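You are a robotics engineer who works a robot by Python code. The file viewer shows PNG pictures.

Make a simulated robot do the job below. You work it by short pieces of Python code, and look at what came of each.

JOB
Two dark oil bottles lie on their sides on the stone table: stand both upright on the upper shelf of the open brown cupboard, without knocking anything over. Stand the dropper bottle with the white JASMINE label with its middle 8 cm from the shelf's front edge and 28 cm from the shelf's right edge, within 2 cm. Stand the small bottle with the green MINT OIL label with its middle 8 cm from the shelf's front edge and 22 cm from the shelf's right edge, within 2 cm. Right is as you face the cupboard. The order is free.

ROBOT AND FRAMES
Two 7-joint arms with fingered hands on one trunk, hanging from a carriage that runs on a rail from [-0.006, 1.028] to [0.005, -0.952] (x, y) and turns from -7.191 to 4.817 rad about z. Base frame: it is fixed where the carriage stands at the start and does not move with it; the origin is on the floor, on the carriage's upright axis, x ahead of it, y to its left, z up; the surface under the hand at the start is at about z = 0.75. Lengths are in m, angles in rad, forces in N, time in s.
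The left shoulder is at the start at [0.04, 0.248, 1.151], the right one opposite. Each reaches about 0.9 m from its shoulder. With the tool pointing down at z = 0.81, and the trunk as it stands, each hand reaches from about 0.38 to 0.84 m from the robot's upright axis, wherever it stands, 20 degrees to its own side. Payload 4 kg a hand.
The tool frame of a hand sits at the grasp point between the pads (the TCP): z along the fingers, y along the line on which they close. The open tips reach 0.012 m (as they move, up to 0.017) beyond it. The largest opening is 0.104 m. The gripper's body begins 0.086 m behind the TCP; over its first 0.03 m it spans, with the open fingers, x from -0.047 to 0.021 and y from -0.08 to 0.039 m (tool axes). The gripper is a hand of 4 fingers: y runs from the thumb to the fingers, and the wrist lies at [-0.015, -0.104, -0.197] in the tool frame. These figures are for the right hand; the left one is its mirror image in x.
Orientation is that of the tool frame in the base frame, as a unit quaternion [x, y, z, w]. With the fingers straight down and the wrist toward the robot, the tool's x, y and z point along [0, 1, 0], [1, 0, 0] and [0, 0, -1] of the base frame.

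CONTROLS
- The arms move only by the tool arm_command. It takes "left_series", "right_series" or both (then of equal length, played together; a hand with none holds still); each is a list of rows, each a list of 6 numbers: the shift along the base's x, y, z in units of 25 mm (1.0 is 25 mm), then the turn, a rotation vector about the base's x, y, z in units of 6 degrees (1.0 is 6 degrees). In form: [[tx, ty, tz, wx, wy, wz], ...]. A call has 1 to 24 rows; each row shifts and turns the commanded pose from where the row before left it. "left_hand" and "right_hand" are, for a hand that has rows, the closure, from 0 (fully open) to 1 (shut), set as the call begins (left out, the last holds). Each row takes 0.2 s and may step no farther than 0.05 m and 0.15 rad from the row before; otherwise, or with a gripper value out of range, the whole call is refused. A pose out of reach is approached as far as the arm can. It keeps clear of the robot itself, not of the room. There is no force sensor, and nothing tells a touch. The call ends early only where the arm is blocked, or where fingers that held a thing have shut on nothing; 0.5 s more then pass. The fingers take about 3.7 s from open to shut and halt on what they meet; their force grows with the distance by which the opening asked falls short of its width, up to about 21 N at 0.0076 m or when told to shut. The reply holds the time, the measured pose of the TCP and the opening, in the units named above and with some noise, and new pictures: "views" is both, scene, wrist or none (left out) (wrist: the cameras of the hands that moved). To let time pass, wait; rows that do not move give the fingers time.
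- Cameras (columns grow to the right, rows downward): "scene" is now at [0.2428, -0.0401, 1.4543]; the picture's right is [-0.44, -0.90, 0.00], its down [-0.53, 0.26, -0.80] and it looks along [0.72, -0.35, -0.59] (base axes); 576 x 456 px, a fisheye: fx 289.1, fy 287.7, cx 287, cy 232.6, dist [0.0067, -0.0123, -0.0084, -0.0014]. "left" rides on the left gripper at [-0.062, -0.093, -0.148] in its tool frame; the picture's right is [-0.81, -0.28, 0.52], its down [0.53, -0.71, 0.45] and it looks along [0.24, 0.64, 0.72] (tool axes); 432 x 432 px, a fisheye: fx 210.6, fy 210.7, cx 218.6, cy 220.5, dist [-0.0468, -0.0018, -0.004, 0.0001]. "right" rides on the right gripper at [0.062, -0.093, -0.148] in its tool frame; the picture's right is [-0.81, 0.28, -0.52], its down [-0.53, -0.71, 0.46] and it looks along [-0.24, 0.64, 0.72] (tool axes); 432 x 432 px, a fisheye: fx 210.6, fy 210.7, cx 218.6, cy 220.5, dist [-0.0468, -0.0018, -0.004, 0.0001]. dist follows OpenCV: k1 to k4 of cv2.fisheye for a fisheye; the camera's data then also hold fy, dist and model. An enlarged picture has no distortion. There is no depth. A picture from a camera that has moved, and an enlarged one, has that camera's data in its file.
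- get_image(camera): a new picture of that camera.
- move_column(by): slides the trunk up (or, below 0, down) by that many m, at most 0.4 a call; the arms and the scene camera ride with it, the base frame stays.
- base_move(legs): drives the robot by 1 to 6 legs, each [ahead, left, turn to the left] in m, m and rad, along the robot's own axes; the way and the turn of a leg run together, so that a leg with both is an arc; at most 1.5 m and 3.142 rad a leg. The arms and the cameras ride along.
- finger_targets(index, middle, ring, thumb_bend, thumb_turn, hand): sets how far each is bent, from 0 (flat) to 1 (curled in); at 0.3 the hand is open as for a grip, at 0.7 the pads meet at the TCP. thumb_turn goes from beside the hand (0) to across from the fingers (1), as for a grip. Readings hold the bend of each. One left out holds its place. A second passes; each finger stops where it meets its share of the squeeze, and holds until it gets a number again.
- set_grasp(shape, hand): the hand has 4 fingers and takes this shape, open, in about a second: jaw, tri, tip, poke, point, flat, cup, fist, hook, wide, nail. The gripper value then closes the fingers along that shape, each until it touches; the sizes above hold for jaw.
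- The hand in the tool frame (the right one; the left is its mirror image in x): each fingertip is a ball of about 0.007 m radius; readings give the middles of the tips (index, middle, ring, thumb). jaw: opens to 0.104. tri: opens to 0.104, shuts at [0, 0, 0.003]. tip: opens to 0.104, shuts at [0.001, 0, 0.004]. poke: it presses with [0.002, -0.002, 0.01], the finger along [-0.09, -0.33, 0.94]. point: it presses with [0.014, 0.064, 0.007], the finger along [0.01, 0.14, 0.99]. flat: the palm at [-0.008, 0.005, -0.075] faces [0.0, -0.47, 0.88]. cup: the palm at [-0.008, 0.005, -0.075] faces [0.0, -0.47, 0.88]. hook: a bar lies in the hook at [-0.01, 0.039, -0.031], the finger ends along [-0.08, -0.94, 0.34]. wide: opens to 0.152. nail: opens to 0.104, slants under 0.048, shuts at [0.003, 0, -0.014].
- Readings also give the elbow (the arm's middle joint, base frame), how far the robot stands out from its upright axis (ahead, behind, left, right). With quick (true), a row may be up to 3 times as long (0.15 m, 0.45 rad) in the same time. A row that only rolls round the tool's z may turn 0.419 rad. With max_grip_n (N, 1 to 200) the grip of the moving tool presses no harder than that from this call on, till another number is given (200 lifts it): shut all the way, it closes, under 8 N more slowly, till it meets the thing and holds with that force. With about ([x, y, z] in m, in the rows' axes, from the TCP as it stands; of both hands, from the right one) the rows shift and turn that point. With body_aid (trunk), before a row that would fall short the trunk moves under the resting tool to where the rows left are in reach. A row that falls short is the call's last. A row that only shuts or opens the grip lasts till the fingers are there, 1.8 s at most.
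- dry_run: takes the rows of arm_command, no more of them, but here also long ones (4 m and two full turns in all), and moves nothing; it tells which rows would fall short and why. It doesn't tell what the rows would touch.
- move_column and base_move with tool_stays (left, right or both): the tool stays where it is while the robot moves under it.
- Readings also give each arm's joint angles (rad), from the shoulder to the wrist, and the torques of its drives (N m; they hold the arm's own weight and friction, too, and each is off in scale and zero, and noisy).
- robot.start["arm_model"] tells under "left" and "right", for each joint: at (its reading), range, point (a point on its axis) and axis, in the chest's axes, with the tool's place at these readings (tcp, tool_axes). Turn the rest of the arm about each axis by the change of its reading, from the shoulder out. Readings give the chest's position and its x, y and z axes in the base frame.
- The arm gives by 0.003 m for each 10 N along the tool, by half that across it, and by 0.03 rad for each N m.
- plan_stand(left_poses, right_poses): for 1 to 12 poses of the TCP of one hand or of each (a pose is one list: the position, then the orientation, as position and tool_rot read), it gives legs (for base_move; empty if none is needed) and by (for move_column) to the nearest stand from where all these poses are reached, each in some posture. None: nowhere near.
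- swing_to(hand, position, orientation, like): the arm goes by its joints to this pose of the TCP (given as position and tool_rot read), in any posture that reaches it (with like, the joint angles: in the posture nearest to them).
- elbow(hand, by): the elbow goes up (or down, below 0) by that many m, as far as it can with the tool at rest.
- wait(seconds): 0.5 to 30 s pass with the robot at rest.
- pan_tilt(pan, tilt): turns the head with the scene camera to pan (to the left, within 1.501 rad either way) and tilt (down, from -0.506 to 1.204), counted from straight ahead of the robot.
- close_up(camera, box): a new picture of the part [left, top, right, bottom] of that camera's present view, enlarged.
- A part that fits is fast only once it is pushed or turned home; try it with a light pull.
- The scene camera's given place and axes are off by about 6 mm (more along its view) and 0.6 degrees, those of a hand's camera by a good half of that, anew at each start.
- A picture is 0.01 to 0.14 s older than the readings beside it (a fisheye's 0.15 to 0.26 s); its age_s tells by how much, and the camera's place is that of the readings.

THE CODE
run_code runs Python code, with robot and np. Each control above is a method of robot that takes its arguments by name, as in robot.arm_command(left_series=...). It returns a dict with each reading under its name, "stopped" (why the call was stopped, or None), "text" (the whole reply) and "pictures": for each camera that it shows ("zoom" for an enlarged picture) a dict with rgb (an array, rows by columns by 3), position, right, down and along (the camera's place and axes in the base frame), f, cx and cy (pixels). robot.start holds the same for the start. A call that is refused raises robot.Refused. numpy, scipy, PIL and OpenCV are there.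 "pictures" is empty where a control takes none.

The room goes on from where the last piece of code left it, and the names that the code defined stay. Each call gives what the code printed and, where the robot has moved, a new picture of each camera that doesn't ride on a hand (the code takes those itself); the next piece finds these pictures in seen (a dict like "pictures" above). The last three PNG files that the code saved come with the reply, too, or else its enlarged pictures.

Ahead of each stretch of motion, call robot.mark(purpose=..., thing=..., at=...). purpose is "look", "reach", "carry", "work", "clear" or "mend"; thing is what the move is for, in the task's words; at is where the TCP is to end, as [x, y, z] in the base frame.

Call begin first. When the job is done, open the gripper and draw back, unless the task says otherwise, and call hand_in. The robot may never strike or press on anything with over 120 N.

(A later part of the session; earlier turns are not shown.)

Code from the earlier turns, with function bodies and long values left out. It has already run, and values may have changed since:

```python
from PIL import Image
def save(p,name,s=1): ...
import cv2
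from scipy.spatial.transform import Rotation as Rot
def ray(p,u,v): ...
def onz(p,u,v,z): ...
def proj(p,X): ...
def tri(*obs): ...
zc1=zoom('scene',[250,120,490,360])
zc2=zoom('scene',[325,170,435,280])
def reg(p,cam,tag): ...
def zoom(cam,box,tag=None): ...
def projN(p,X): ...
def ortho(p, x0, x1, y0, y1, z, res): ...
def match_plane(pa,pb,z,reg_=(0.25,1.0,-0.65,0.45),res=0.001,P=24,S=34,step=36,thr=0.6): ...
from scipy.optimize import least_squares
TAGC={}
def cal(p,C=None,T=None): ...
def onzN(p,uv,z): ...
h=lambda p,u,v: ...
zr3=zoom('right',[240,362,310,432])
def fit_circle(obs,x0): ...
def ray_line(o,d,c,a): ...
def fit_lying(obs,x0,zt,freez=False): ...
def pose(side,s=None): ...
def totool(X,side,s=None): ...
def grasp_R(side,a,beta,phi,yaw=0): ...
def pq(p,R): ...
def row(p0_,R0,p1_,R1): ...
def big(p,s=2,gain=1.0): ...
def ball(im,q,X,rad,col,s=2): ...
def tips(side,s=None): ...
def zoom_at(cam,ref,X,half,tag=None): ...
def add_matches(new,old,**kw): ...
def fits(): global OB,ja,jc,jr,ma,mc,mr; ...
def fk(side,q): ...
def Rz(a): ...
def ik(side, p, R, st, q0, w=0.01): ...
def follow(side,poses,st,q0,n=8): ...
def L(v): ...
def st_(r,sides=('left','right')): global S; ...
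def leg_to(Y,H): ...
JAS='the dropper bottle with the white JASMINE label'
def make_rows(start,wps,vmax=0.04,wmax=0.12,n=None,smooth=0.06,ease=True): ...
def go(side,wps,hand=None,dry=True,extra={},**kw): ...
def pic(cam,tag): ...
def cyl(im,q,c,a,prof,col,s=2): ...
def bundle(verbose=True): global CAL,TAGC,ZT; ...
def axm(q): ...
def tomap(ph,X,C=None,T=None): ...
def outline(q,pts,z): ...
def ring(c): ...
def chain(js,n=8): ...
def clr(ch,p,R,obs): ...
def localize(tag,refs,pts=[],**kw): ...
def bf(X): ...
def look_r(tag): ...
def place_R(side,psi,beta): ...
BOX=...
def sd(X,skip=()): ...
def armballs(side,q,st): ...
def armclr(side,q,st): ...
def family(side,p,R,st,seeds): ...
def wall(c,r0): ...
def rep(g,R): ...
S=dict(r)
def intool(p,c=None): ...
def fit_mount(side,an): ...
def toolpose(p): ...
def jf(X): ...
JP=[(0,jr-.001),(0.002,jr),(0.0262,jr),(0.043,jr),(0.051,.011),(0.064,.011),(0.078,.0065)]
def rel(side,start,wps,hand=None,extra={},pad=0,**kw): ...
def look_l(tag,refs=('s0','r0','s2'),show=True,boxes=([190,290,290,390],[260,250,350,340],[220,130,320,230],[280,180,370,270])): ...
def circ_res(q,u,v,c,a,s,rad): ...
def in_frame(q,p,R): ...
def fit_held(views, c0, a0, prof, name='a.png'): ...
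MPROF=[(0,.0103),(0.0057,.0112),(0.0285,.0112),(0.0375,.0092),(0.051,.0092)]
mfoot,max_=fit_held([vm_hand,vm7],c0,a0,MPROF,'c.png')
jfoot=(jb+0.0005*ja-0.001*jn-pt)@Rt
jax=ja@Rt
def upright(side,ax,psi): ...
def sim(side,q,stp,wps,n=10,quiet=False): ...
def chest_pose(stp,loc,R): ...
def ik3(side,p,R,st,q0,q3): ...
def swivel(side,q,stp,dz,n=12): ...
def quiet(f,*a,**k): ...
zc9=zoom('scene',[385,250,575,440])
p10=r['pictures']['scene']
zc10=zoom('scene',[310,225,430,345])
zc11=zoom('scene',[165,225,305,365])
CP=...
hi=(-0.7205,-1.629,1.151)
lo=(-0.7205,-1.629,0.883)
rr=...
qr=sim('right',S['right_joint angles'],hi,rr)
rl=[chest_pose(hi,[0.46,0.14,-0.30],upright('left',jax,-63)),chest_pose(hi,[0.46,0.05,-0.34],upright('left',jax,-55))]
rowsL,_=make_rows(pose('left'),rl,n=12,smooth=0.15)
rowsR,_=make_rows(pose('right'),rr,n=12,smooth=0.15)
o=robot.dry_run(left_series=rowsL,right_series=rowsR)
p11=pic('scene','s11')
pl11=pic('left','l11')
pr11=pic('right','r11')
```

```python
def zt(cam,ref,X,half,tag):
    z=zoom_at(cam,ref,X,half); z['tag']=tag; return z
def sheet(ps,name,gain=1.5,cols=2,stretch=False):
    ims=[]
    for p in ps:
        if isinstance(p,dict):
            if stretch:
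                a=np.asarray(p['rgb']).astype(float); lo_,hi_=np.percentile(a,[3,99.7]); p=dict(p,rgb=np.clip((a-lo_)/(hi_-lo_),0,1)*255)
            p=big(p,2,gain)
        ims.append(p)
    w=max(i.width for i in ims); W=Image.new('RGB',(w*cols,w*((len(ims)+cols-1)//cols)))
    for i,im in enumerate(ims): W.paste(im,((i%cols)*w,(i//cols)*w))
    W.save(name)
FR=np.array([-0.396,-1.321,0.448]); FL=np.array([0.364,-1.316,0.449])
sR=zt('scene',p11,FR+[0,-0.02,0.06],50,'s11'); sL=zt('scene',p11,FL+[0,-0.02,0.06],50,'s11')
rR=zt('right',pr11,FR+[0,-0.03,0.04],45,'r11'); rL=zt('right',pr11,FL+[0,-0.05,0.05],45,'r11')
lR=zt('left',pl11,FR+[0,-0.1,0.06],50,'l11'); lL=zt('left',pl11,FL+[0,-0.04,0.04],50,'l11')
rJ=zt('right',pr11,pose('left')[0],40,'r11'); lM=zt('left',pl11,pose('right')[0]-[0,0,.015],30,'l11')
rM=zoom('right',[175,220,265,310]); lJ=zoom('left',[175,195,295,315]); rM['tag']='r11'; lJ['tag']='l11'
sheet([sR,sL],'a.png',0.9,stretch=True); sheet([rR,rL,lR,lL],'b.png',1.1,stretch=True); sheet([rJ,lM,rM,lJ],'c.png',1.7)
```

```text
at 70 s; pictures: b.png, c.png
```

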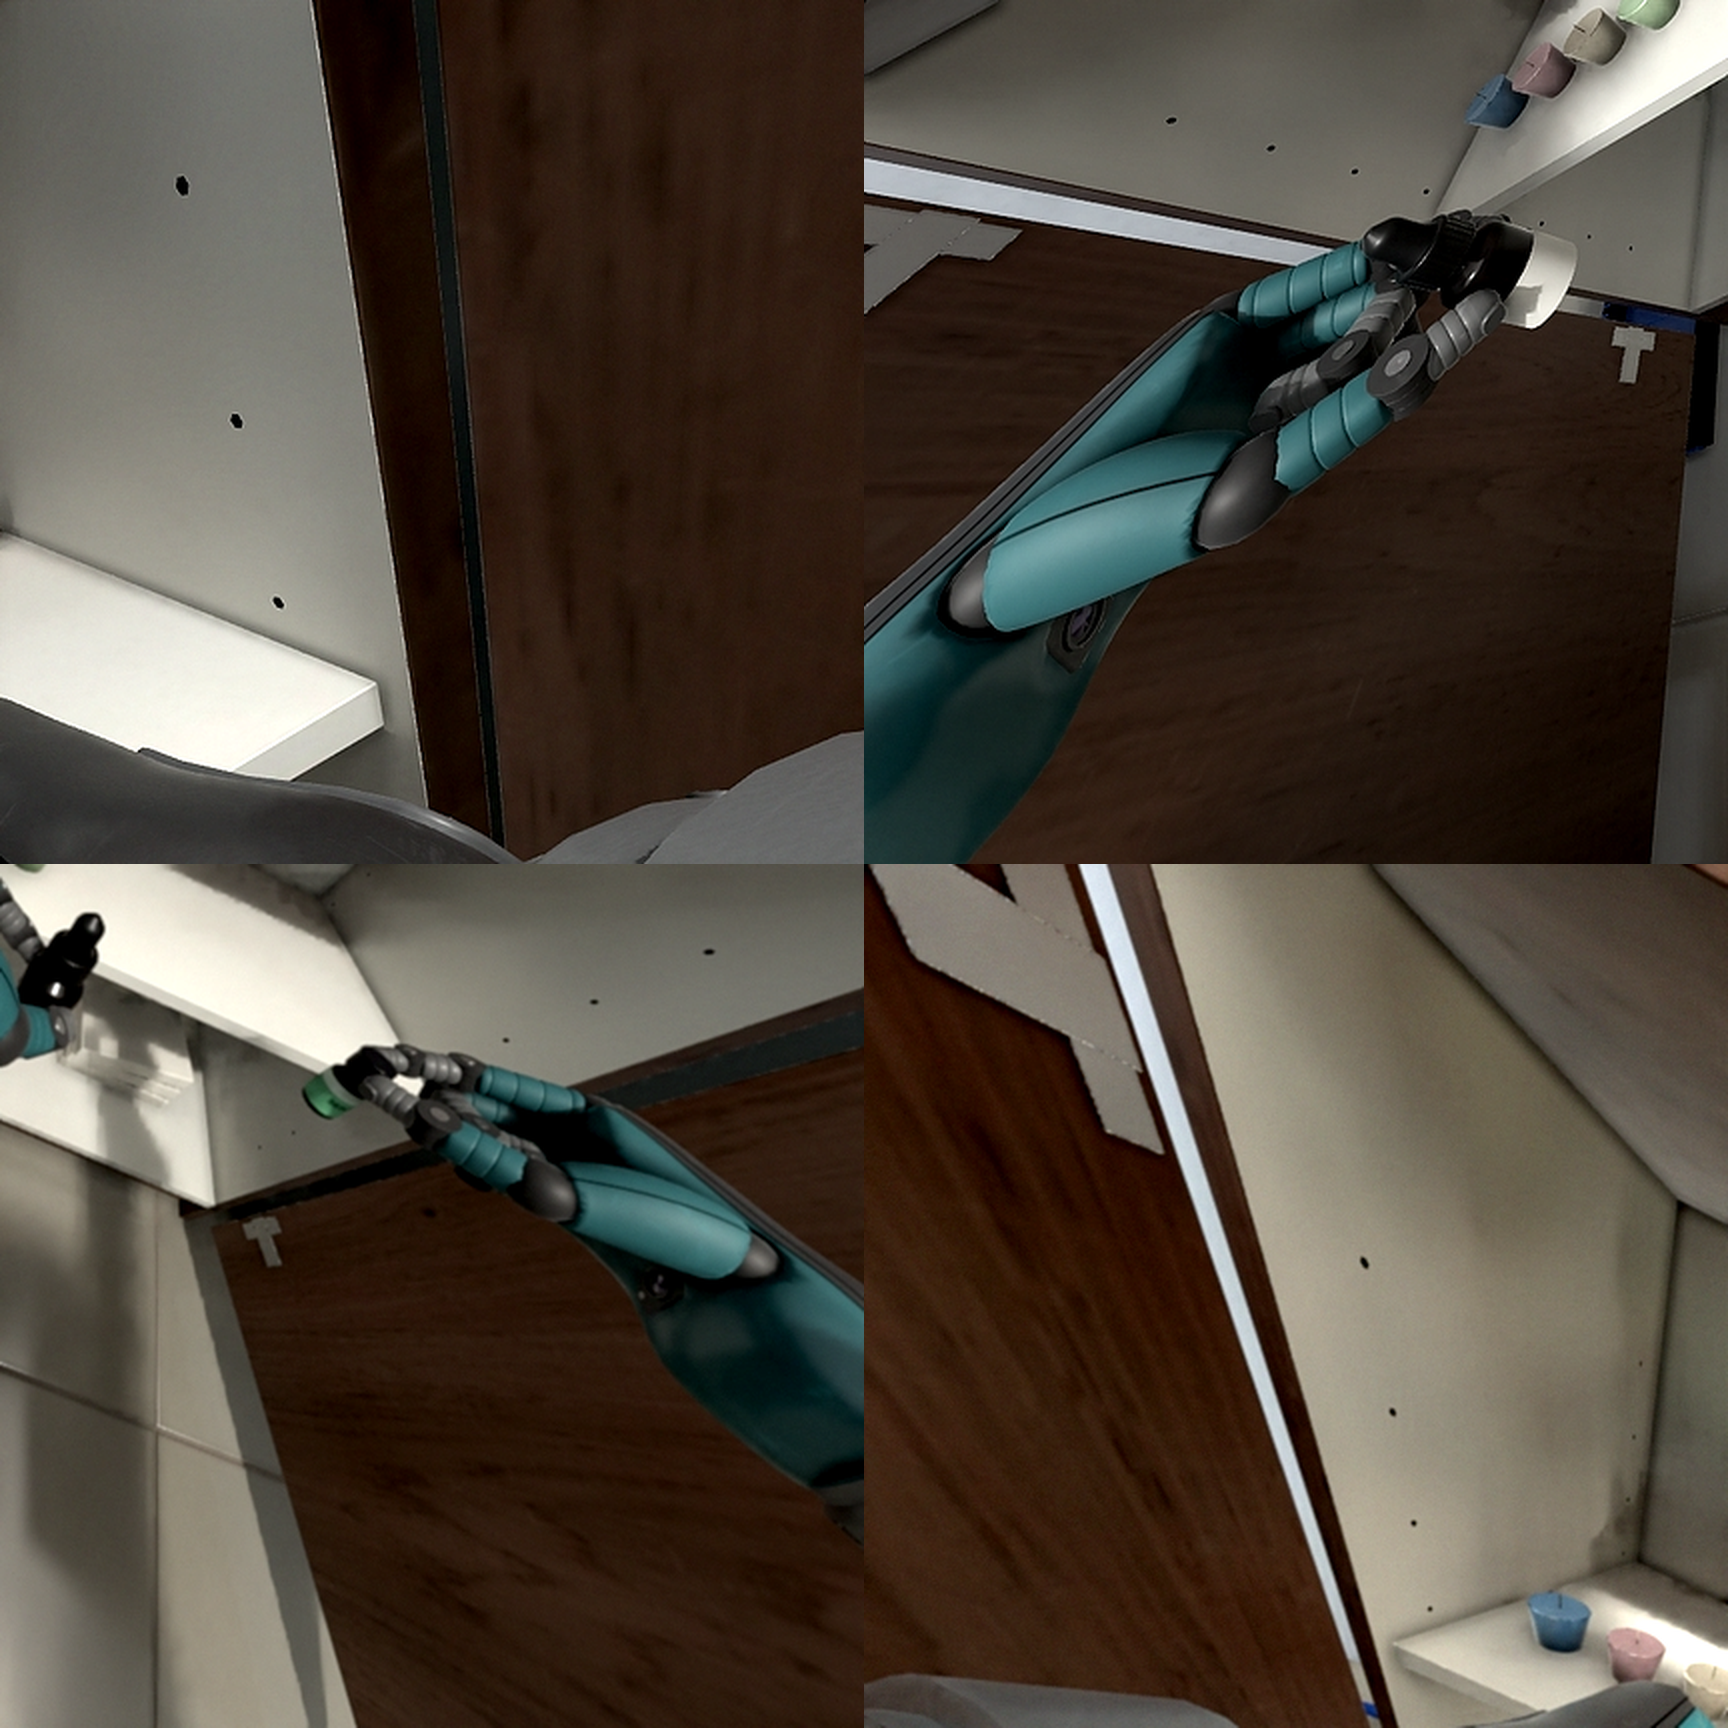

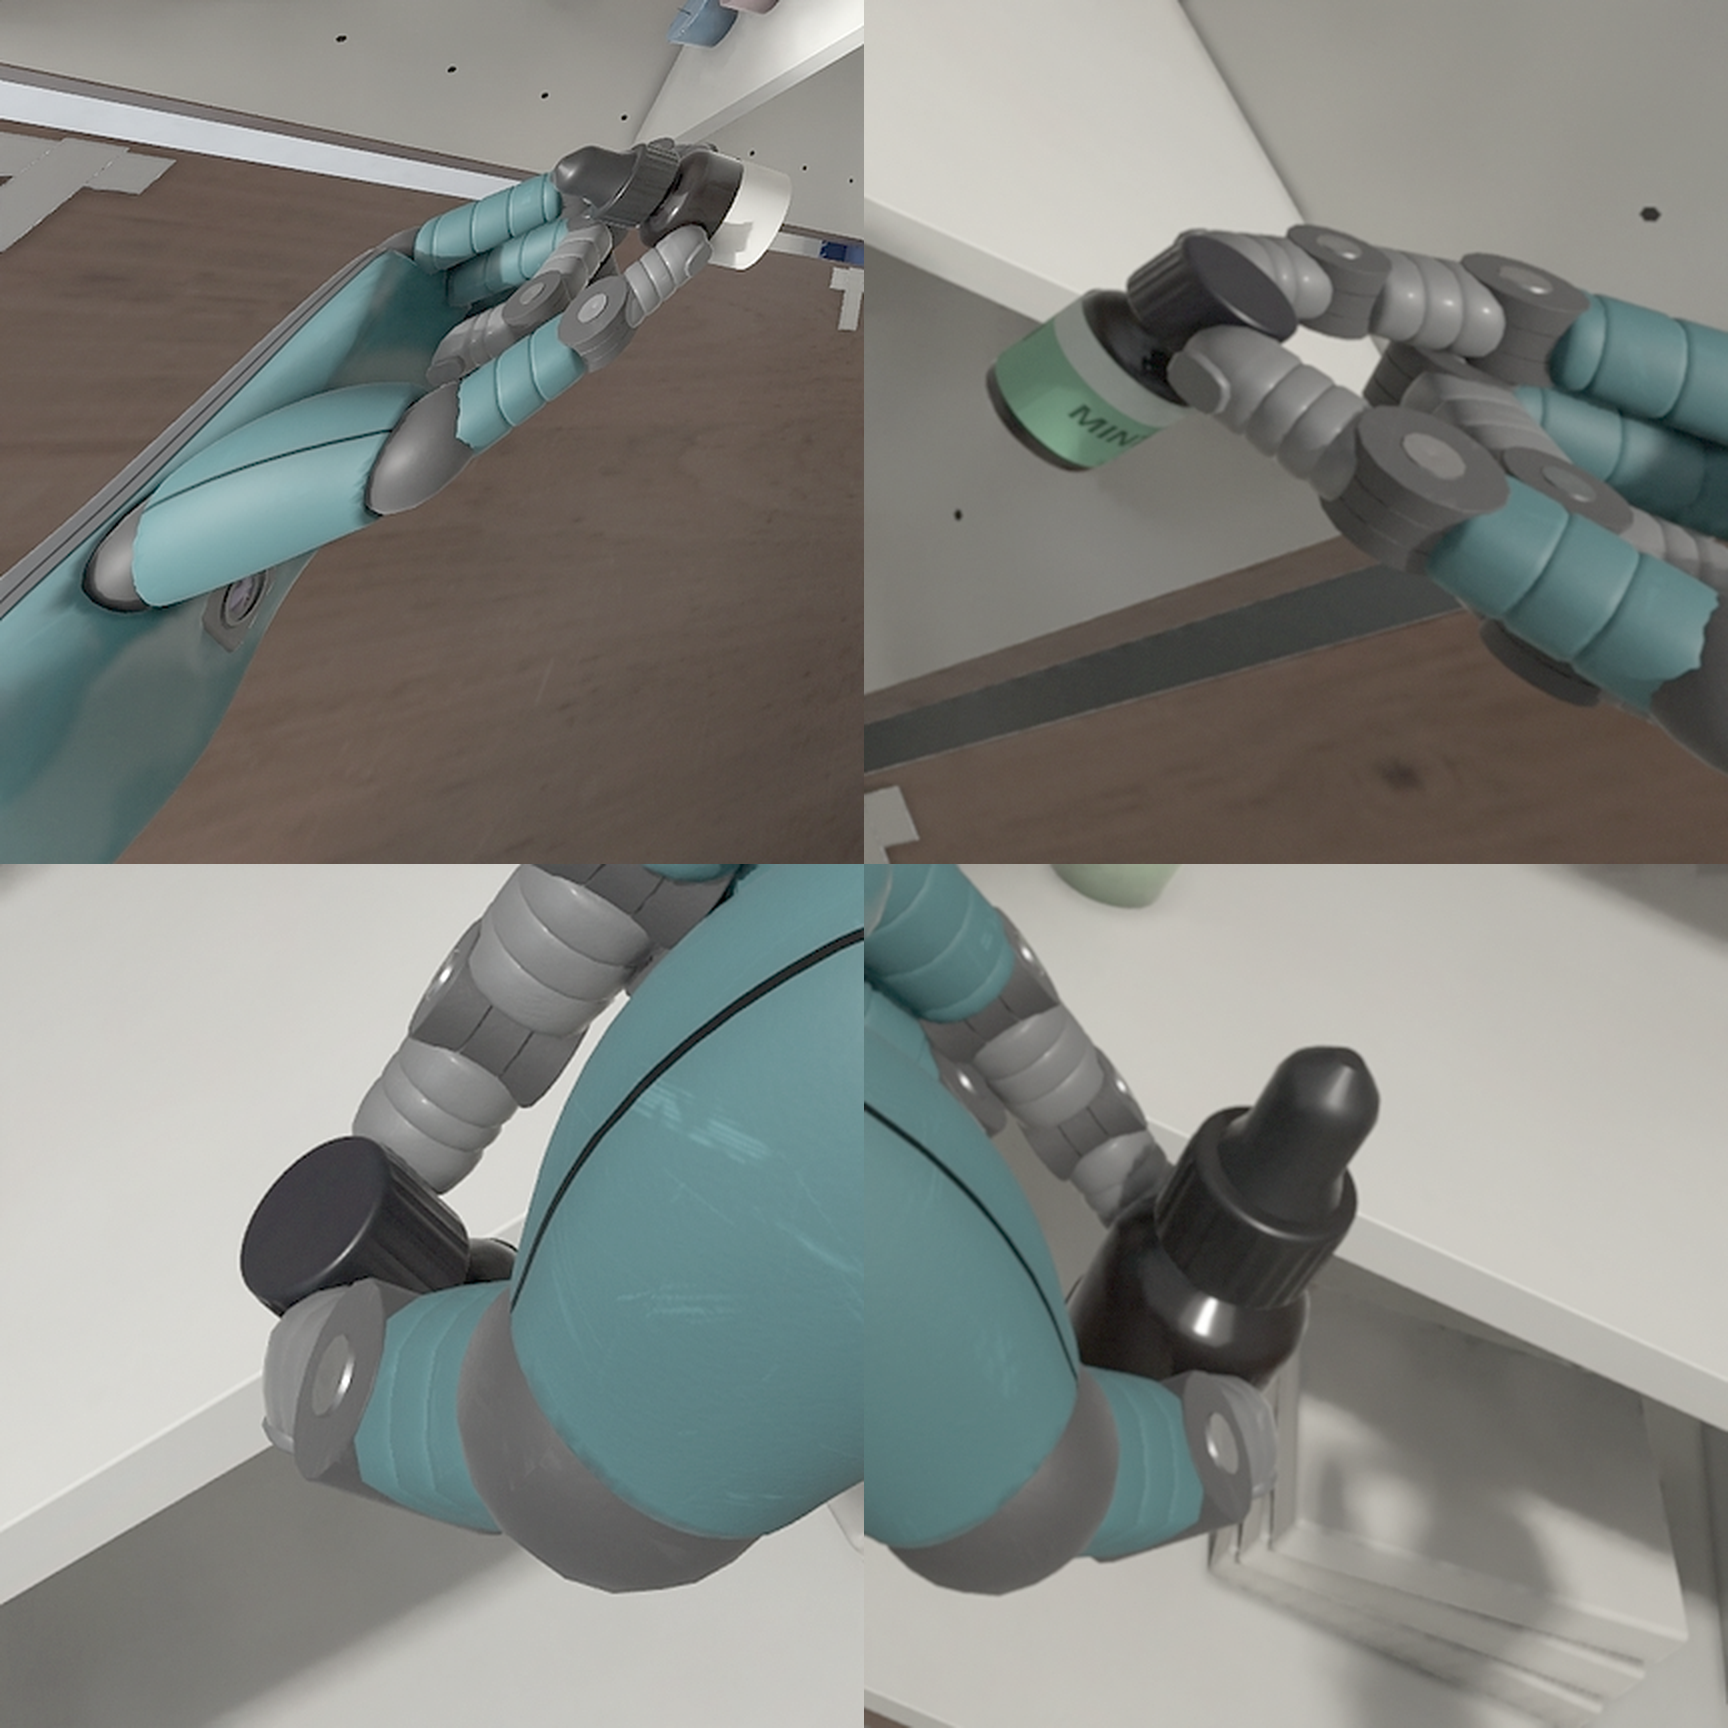

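```python
sheet([sR],'a.png',0.9,cols=1,stretch=True); sheet([sL],'b.png',0.9,cols=1,stretch=True)
sH=zoom('scene',[240,262,360,382]); sH['tag']='s11'; big(sH,2,1.4).save('c.png')
```

```text
at 70 s; pictures: a.png, b.png, c.png
```

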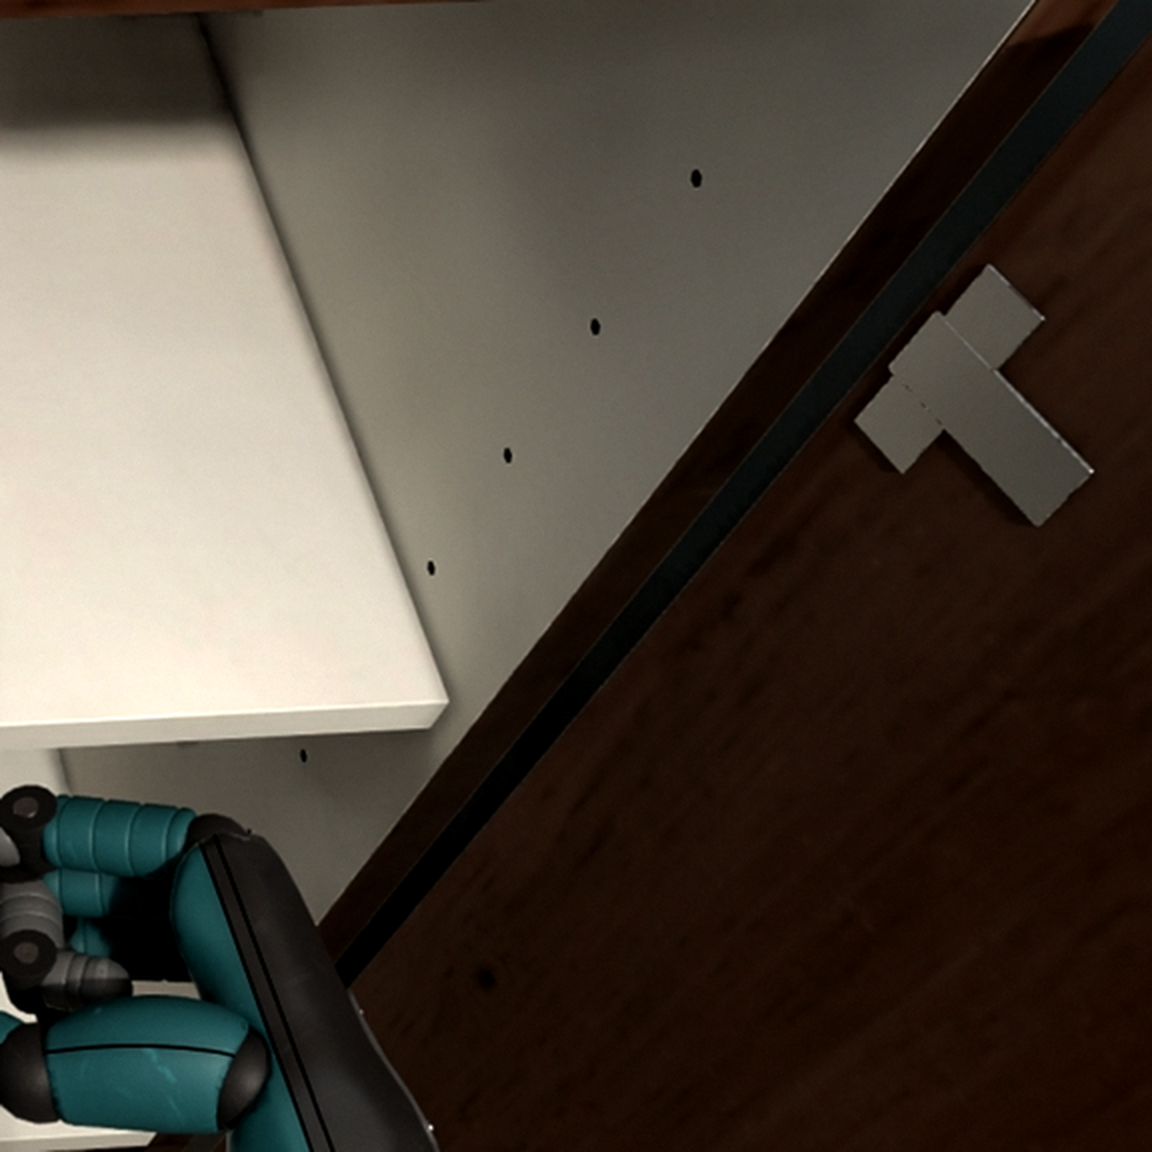

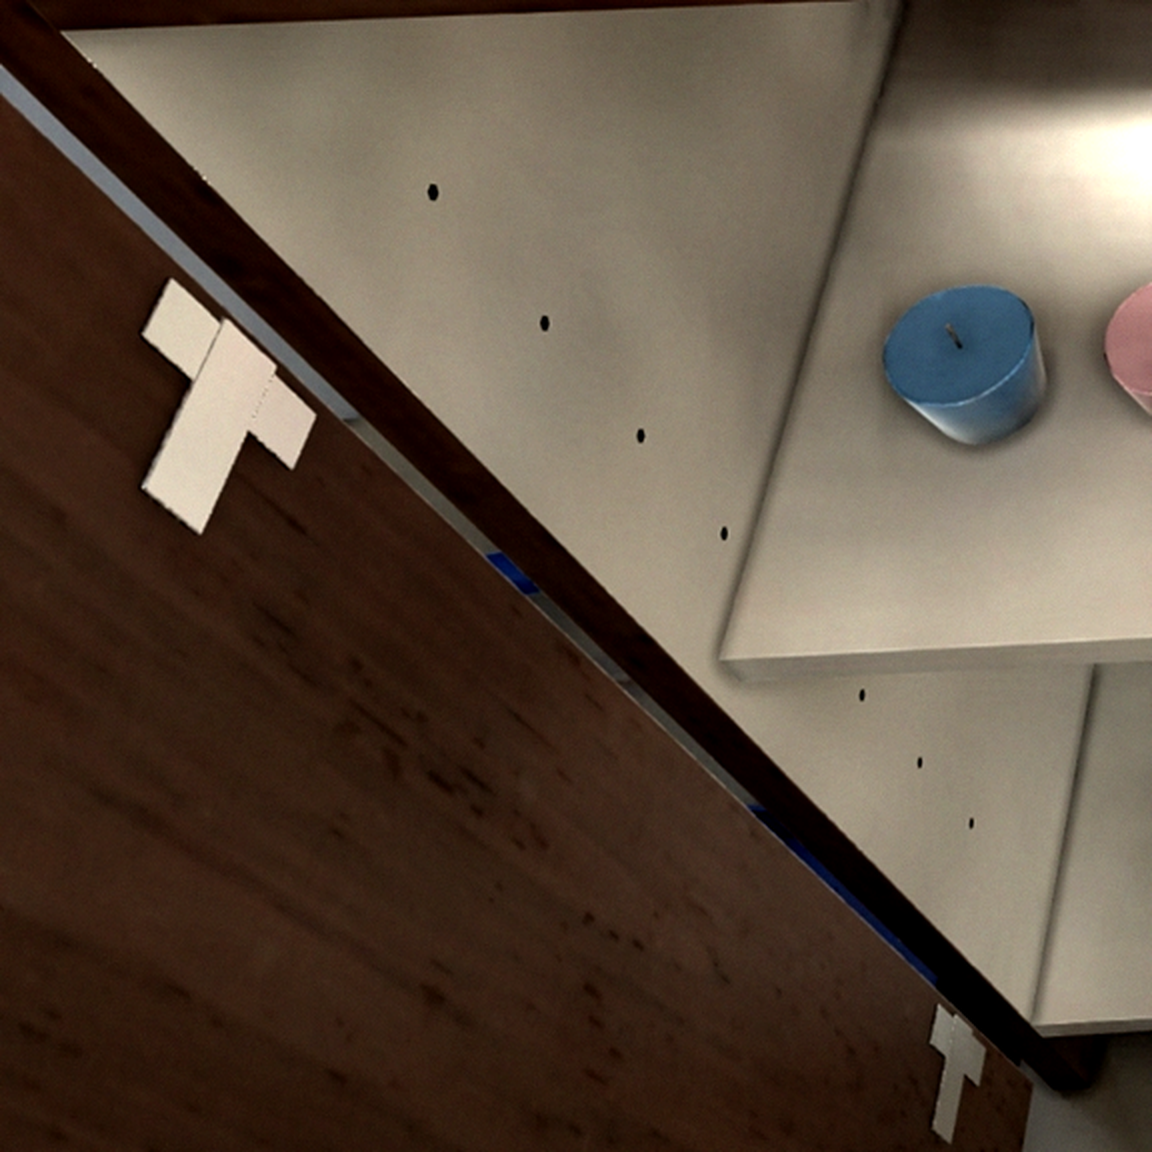

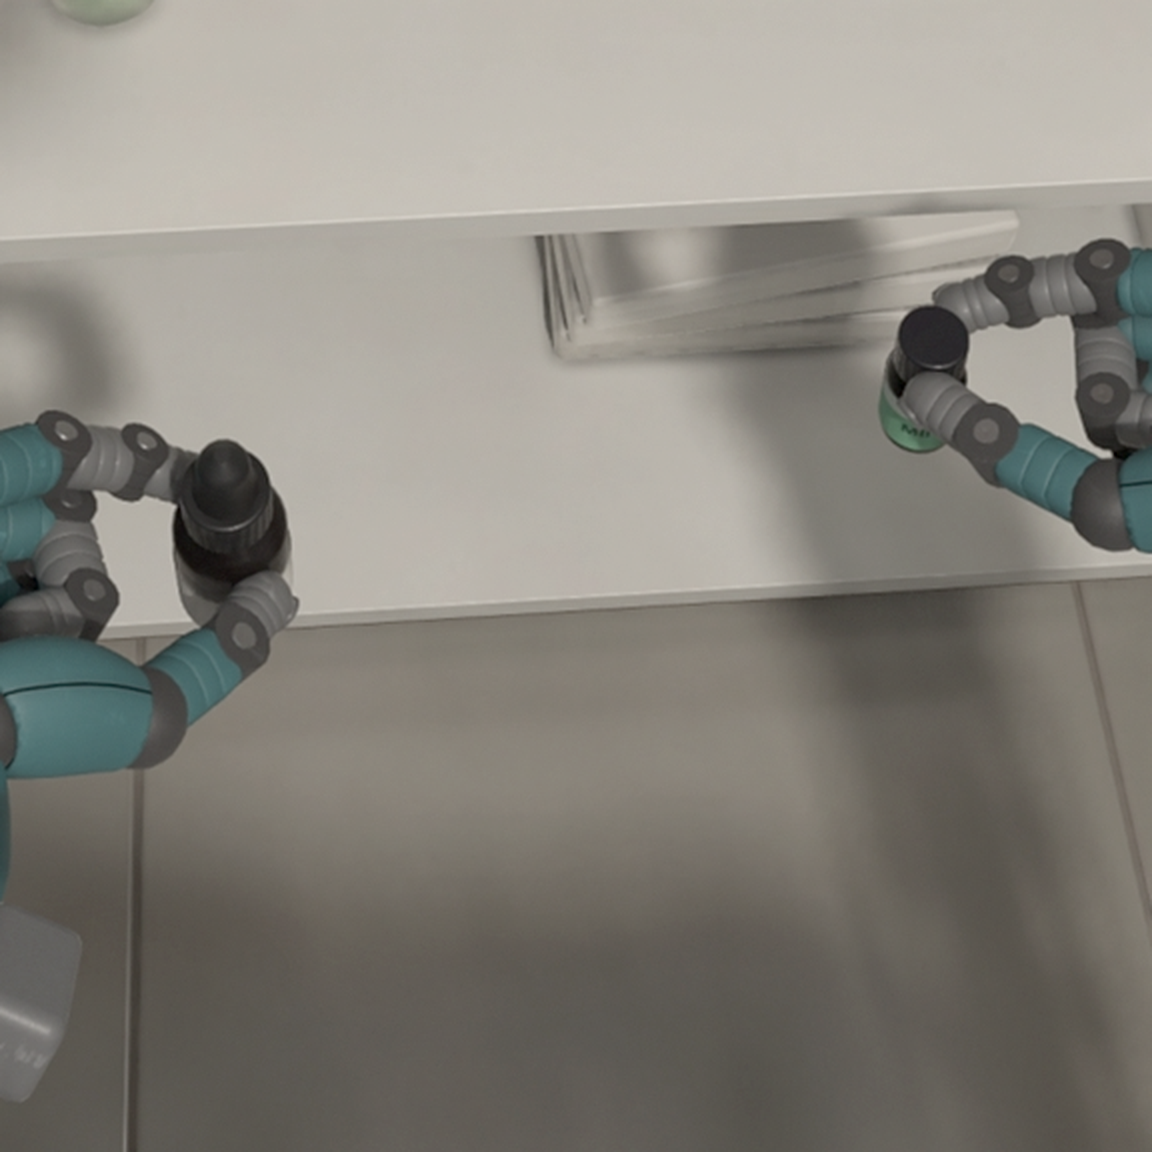

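```python
HO=[(sR,'R',{3:(696,178),2:(595,327),1:(508,455),0:(431,568),-1:(304,756),'c':(447,701)}),
(sL,'L',{3:(433,192),2:(545,323),1:(641,436),0:(724,534),-1:(862,695),-2:(920,763),-3:(971,823),'c':(721,660)}),
(rR,'R',{2:(182,185),1:(237,421),0:(279,602),'c':(375,684)}),
(rL,'L',{3:(307,120),2:(407,148),1:(491,171),0:(562,191),-2:(678,223),-3:(725,237)}),
(lR,'R',{3:(709,88),2:(594,138),1:(506,176)}),(lM,'R',{1:(786,214)}),
(lL,'L',{3:(500,399),2:(529,548),1:(550,659),0:(566,745),'c':(531,779)}),
(zc10,'R',{3:(747,461),2:(694,539),1:(646,610),0:(602,674),-2:(496,831),-3:(465,875),'c':(612,774)}),
(zc11,'L',{0:(134,668),-2:(247,800),-3:(278,837),'c':(134,761)}),
(zc2,'R',{3:(932,475),2:(897,570),1:(863,660),0:(831,746),-2:(772,904),-3:(744,978),'c':(835,811)})]
EDG=[(rM,0,659),(rM,250,517),(lJ,500,352),(lJ,860,521),(sH,0,241),(sH,1150,176),(sR,0,727),(sL,1150,637),(rR,235,768)]
COM=[[(rM,316,352),(lM,375,287),(sH,934,338)],[(rM,331,510),(lM,570,456),(sH,986,430)],[(lJ,356,578),(rJ,592,307),(sH,243,635)]]
def cup_pt(m,side,k):
    O=m[:3]; U=np.array([np.cos(m[3]),np.sin(m[3]),0]); V=np.array([U[1],-U[0],0])
    if k=='c': return O+(0 if side=='R' else m[4])*U
    return O+(-m[8] if side=='R' else m[4]+m[8])*U+m[5]*V+[0,0,m[6]+k*m[7]]
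tg=['s11','r11','l11','s10','s1']
def f(x):
    m=x[:9]; T={t:x[9+6*i:15+6*i] for i,t in enumerate(tg)}; out=[]
    for p,side,d in HO:
        q=cal(p,None,T)
        for k,(u,v) in d.items():
            o,dd=ray(q,(u-.5)/2,(v-.5)/2); w=cup_pt(m,side,k)-o; out.append(np.cross(w/np.linalg.norm(w),dd)/(0.0008 if k=='c' else 0.0003))
    U=np.array([np.cos(m[3]),np.sin(m[3]),0])
    for p,u,v in EDG:
        o,dd=ray(cal(p,None,T),(u-.5)/2,(v-.5)/2); n=np.cross(dd,U); out.append([(m[:3]-o)@n/np.linalg.norm(n)/0.0005])
    for ob in COM:
        o2=[(cal(p,None,T),(u-.5)/2,(v-.5)/2) for p,u,v in ob]; X,_=tri(*o2)
        for a in o2: o,dd=ray(*a); out.append(np.cross(X-o,dd)/0.0003)
    for t in tg: out.append(T[t]/np.array([.004]*3+[.0025]*3))
    out.append([(m[8]-0.0005)/0.001])
    return np.concatenate(out)
s=least_squares(f,np.r_[FR,0.006,0.76,0.038,0.017,0.064,0.001,np.zeros(30)],x_scale=0.003)
CM=s.x[:9]; print(CM,np.sqrt(np.diag(np.linalg.inv(s.jac.T@s.jac)))[:9],'rms',s.fun.std(),np.abs(s.fun).max())
for i,t in enumerate(tg):
    print(t,s.x[9+6*i:15+6*i])
    if t!='s1': TAGC[t]=s.x[9+6*i:15+6*i]
U=np.array([np.cos(CM[3]),np.sin(CM[3]),0]); V=np.array([U[1],-U[0],0]); O=CM[:3]
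TJ=O+0.28*U+0.08*V; TM=O+0.22*U+0.08*V; print(TJ,TM)
PR=toolpose(rM); PL=toolpose(lJ)
for sd_,P in (('right',PR),('left',PL)): print(sd_,P[0]-pose(sd_)[0],np.degrees(Rot.from_matrix(P[1]@pose(sd_)[1].T).as_rotvec()))
v1=(intool(rM),0.0003,[(0.0508,0.0094,[(241,385),(272,312),(350,273),(388,310),(376,372),(320,425),(265,440)])],[(0.0095,[(410,305),(458,360)])])
v2=(in_frame(cal(lM),*PR),0.0005,[(0.0508,0.0094,[(318,245),(350,240),(410,280),(433,325),(410,338),(345,295)]),(0.0057,0.0112,[(132,375),(160,425),(200,460),(225,467)]),(0.0285,0.0112,[(218,312),(245,358),(285,392)])],[(0.0112,[(140,352),(205,309),(240,461),(310,421)])])
v3=(in_frame(cal(sH),*PR),0.0005,[(0.0508,0.0094,[(900,338),(934,307),(969,340),(934,369)]),(0.0057,0.0112,[(888,435),(918,450)])],[(0.0112,[(882,385),(879,410)])])
mfoot,max_=fit_held([v1,v2,v3],mfoot,max_,MPROF,'a.png'); print('mint axis now',PR[1]@max_)
w1=(intool(lJ),0.0003,[(0.064,0.011,[(334,300),(352,252),(492,335),(470,372),(400,365)])],[(0.015,[(215,425),(245,360),(425,497)]),(0.011,[(297,325),(318,285),(462,412)])])
w2=(in_frame(cal(rJ),*PL),0.0005,[(0.0262,0.015,[(743,165),(738,198),(722,228)]),(0.002,0.015,[(791,180),(784,222),(762,256),(742,269)])],[(0.015,[(750,160),(782,170),(715,263),(738,269)]),(0.011,[(650,144),(620,226)])])
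w3=(in_frame(cal(sH),*PL),0.0005,[(0.064,0.011,[(181,490),(272,487),(228,530)])],[(0.015,[(173,540),(288,530),(292,565),(177,575)])])
jfoot0,jax0=jfoot.copy(),jax.copy(); print(jfoot0,jax0)
jfoot,jax=fit_held([w1,w2,w3],jfoot,jax,JP,'b.png'); print('jas axis now',PL[1]@jax)
```

```text
[-0.3998 -1.3507  0.4498 -0.0007  0.7658  0.0234  0.0267  0.0645 -0.0091] [0.0018 0.0019 0.0022 0.0018 0.0024 0.0005 0.0006 0.0002 0.0004] rms 12.869938075208127 80.74819191140337
s11 [ 0.062  -0.0267  0.0114  0.025   0.021   0.0072]
r11 [-0.0001  0.0093  0.0055 -0.0114 -0.0186  0.0142]
l11 [ 0.0049 -0.0053 -0.0015  0.0218 -0.0153  0.0107]
s10 [ 0.0593  0.026  -0.0009 -0.0315  0.0332 -0.0129]
s1 [ 0.0059 -0.0043 -0.0059 -0.0021 -0.0056 -0.0045]
[-0.1199 -1.4309  0.4498] [-0.1799 -1.4308  0.4498]
right [-0.0002 -0.0206  0.0087] [ 0.0046 -0.1987 -0.5087]
left [-0.013  -0.0219  0.01  ] [-0.1019 -0.4085  0.2758]
foot [-0.0377 -0.001   0.0144] axis [ 0.9482 -0.0601 -0.3118] sd [0.0003 0.0004 0.0004 0.0043 0.0054] shifts [ 0.     -0.0008  0.0006 -0.0004  0.0012 -0.0009  0.0003  0.0011 -0.0006] rms 1.9193022414174028
mint axis now [ 0.0795 -0.0214  0.9966]
[ 0.026  -0.0014  0.0225] [-0.8065 -0.0103 -0.5912]
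foot [ 0.0263 -0.0041  0.0189] axis [-0.8284 -0.0012 -0.5601] sd [0.0004 0.0004 0.0004 0.004  0.0052] shifts [-0.     -0.0001  0.0004 -0.0006  0.0009 -0.0008  0.0007 -0.0005 -0.0002] rms 1.7096906971185368
jas axis now [-0.038  -0.0272  0.9989]
at 70 s; pictures: none, as the robot has not moved
```

```python
def ren(i): HO[i]=(HO[i][0],HO[i][1],{(k-1 if k!='c' and k<0 else k):v for k,v in HO[i][2].items()})
for i in (0,1,7,8): ren(i)
s=least_squares(f,np.r_[FR,0.006,0.76,0.038,0.017,0.064,0.001,np.zeros(30)],x_scale=0.003)
CM=s.x[:9]; print(CM,np.sqrt(np.diag(np.linalg.inv(s.jac.T@s.jac)))[:9],'rms',s.fun.std(),np.abs(s.fun).max())
for i,t in enumerate(tg):
    print(t,s.x[9+6*i:15+6*i])
    if t!='s1': TAGC[t]=s.x[9+6*i:15+6*i]
U=np.array([np.cos(CM[3]),np.sin(CM[3]),0]); V=np.array([U[1],-U[0],0]); O=CM[:3]
TJ=O+0.28*U+0.08*V; TM=O+0.22*U+0.08*V; print(TJ,TM)
PR=toolpose(rM); PL=toolpose(lJ)
for sd_,P in (('right',PR),('left',PL)): print(sd_,P[0]-pose(sd_)[0],np.degrees(Rot.from_matrix(P[1]@pose(sd_)[1].T).as_rotvec()))
v2=(in_frame(cal(lM),*PR),*v2[1:]); v3=(in_frame(cal(sH),*PR),*v3[1:]); w2=(in_frame(cal(rJ),*PL),*w2[1:]); w3=(in_frame(cal(sH),*PL),*w3[1:])
mfoot,max_=fit_held([v1,v2,v3],mfoot,max_,MPROF,'x.png'); print('mint axis now',PR[1]@max_)
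jfoot,jax=fit_held([w1,w2,w3],jfoot0,jax0,JP,'y.png'); print('jas axis now',PL[1]@jax, jfoot0,jax0)
W=Image.new('RGB',(2100,1400)); W.paste(Image.open('x.png'),(0,0)); W.paste(Image.open('y.png'),(0,700)); W.resize((1800,1200),Image.LANCZOS).save('a.png')
```

```text
[-0.3938 -1.322   0.4465  0.0045  0.7619  0.0375  0.0178  0.0641  0.0013] [0.0018 0.0018 0.0022 0.002  0.0024 0.0004 0.0005 0.0002 0.0004] rms 0.5998300914475823 3.2399205594706864
s11 [ 0.0008 -0.0011 -0.     -0.0001  0.0015 -0.0002]
r11 [ 0.0009  0.0027  0.003  -0.0007 -0.0005  0.0018]
l11 [ 0.0017  0.     -0.0009  0.0016 -0.0003 -0.0001]
s10 [ 0.0007 -0.0007 -0.0003 -0.0001  0.0007 -0.0007]
s1 [-0.0001 -0.0018  0.0002 -0.0003 -0.0001  0.    ]
[-0.1134 -1.4008  0.4465] [-0.1734 -1.4011  0.4465]
right [-0.0012  0.0009 -0.0015] [-0.2738 -0.287  -0.2175]
left [-0.0016  0.0003 -0.0006] [-0.0612 -0.2119 -0.021 ]
foot [-0.04   -0.0007  0.0206] axis [ 0.9517 -0.0149 -0.3067] sd [0.0003 0.0004 0.0004 0.0042 0.0054] shifts [-0.     -0.0001 -0.0001 -0.0001  0.0001  0.0003  0.0001  0.0001  0.0001] rms 1.1655265625832052
mint axis now [ 0.0624 -0.059   0.9963]
foot [ 0.0276 -0.0023  0.0241] axis [-0.8246  0.0177 -0.5654] sd [0.0004 0.0004 0.0004 0.0037 0.0051] shifts [ 0.0001 -0.     -0.0002 -0.0002 -0.0002  0.0007 -0.0001  0.0002 -0.0002] rms 1.4963848792899634
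jas axis now [-0.0193 -0.0404  0.999 ] [ 0.026  -0.0014  0.0225] [-0.8065 -0.0103 -0.5912]
at 70 s; pictures: a.png
```

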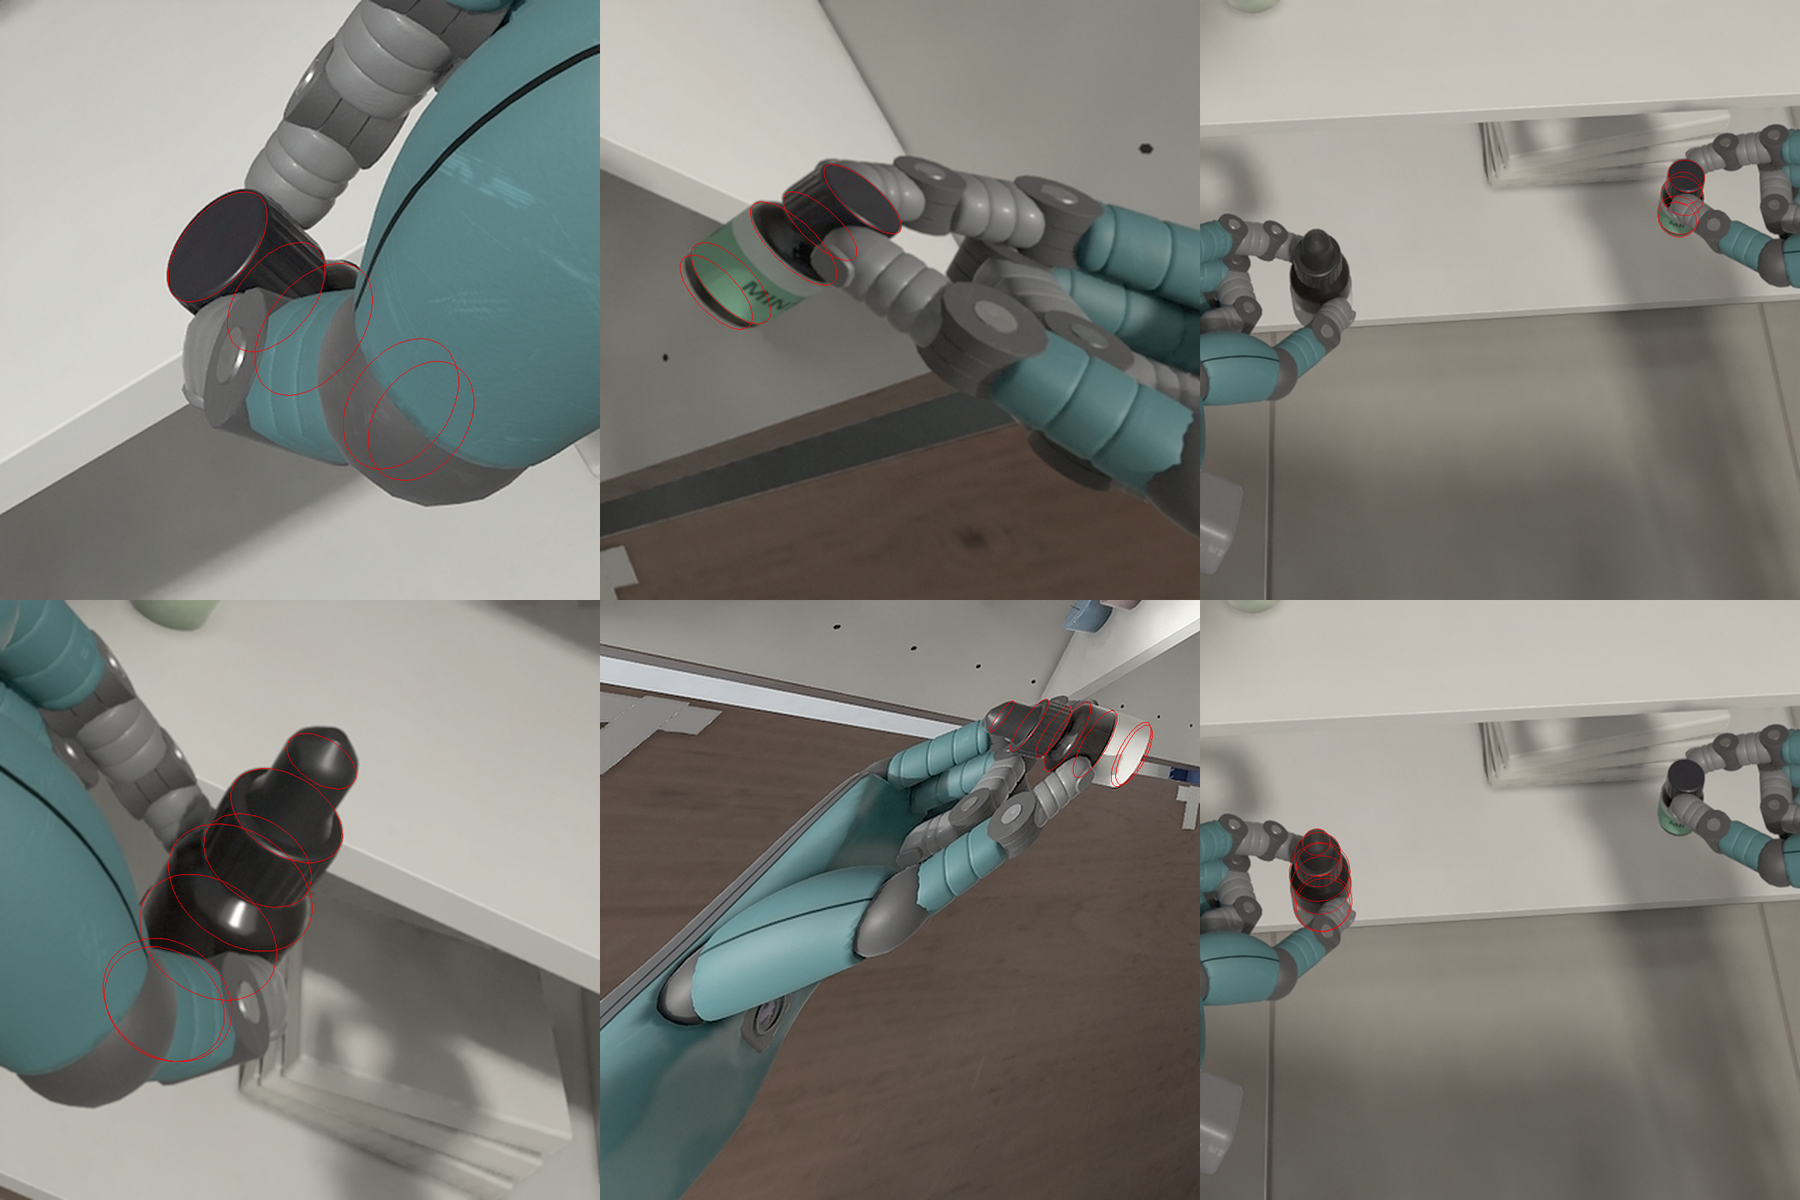

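```python
BOX['shelf']=([-0.4,-1.7,0.428],[0.37,-1.32,0.4465]); lo=(-0.7208,-1.629,0.8846)
RJ=upright('left',jax,-146); PJ=TJ-RJ@jfoot
wl=[(PJ+[0.02,0.035,0.035],RJ),(PJ+[0,0,0.007],RJ)]
sim('left',S['left_joint angles'],lo,wl)
for ps in (-24,-28,-32):
    RM=upright('right',max_,ps); sim('right',S['right_joint angles'],lo,[(TM-RM@mfoot,RM)])
rows,_=make_rows(PL,wl,vmax=0.03,smooth=0.06); o=robot.dry_run(left_series=rows); print(o['text'][:100])
robot.mark(purpose='carry',thing=JAS,at=L(PJ))
if 'every row is in reach' in o['text']:
    r=robot.arm_command(left_series=rows); st_(r,['left'])
def dots(p,side,ks,T=None,win=9):
    q=cal(p,None,T); g=cv2.cvtColor(np.asarray(p['rgb']).astype(np.uint8),cv2.COLOR_RGB2GRAY).astype(np.float32); out=[]
    d=cv2.medianBlur(g.astype(np.uint8),21).astype(np.float32)-cv2.GaussianBlur(g,(0,0),1.0)
    for k in ks:
        X=cup_pt(CM,side,k); u,v=projN(q,X); w=int(win*q['f']/600)+4
        if (X-q['position'])@q['along']<0.05 or not(w<u<g.shape[1]-w-1 and w<v<g.shape[0]-w-1): continue
        u0,v0=int(u)-w,int(v)-w; sub=d[v0:v0+2*w+1,u0:u0+2*w+1]
        if sub.max()<15: continue
        n,lab=cv2.connectedComponents((sub>0.5*sub.max()).astype(np.uint8))
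        if n!=2: continue
        yy,xx=np.nonzero(lab==1); ww=sub[yy,xx]
        if np.ptp(xx)>16 or np.ptp(yy)>16: continue
        out.append((p,u0+(xx*ww).sum()/ww.sum(),v0+(yy*ww).sum()/ww.sum(),X))
    return out
def same_cam(p,ref):
    q=dict(p); c=cal(ref)
    for k in ('position','right','down','along'): q[k]=c[k]
    return q
pl12=pic('left','l12'); pr12=pic('right','r12'); p12=pic('scene','s12')
rJ2=same_cam(zt('right',pr11,TJ+[0,0,0.045],36,'r12'),rM); sJ2=same_cam(zt('scene',p11,TJ+[0,0,0.045],32,'s12'),sH); lJ2=zoom('left',[175,195,295,315])
ims=[]
for q in (rJ2,sJ2):
    im=big(q,2,1.4); cyl(im,q,TJ+[0,0,0.007],np.array([0,0,1.]),JP,'red'); cyl(im,q,TJ,np.array([0,0,1.]),JP[:1],'lime'); ims.append(im)
ims[0].save('a.png'); ims[1].save('b.png')
im=big(lJ2,2,1.4); cyl(im,intool(lJ2),jfoot,jax,JP,'red'); im.save('c.png')
```

```text
l [ 0.3  -0.11 -0.53  1.43 -0.46 -0.73  1.74] err 0.0 clr (0.064, 'lw') q6 0.73 marg 0.29 elb [ 0.19 -0.89  0.59] J6 [-0.01 -1.18  0.62]
   l [ 0.41 -0.18 -0.5   1.16 -0.54 -0.6   1.83] err 0.0 clr (0.036, 'shelf') q6 0.6 marg 0.22 elb [ 0.17 -0.92  0.61] J6 [-0.03 -1.22  0.59]
   r [ 0.37  0.31 -0.33  1.19 -1.61  0.39 -2.95] err 0.002 clr (0.019, 'shelf') q6 0.39 marg 0.05 elb [-0.34 -0.88  0.6 ] J6 [-0.31 -1.23  0.54]
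   r [ 0.32  0.26 -0.28  1.24 -1.8   0.35 -2.81] err 0.0 clr (0.019, 'shelf') q6 0.35 marg 0.19 elb [-0.33 -0.87  0.59] J6 [-0.3  -1.22  0.54]
   r [ 0.3   0.27 -0.31  1.28 -2.02  0.27 -2.57] err 0.0 clr (0.019, 'shelf') q6 0.27 marg 0.43 elb [-0.33 -0.86  0.59] J6 [-0.29 -1.21  0.54]
every row is in reach
left fingertips at the last pose, as now bent (base frame): [[-0.101, -1.416, 
t 73.0 stopped None base [0.0058, -0.7187, -1.629] chest [0.0041, -0.7213, 0.8846]
left [-0.1097, -1.3993, 0.489] [0.845, 0.258, -0.446, 0.144] gap 0.0246 bend [0.61, 1.0, 1.0, 0.6, 1.0] 
  tips [[0.0, 0.018, 0.0034], [0.0077, -0.0026, -0.0591], [0.0246, -0.0045, -0.0661], [0.0001, -0.0201, 0.0027]] 
  q [0.545, -0.003, -0.817, 1.166, -0.452, -0.705, 2.149] elbow [0.2162, -0.9605, 0.62] tau [16.72, -3.91, 3.83, 7.97, -0.89, 0.63, -0.02]
at 73 s; pictures: scene, a.png, b.png, c.png
```

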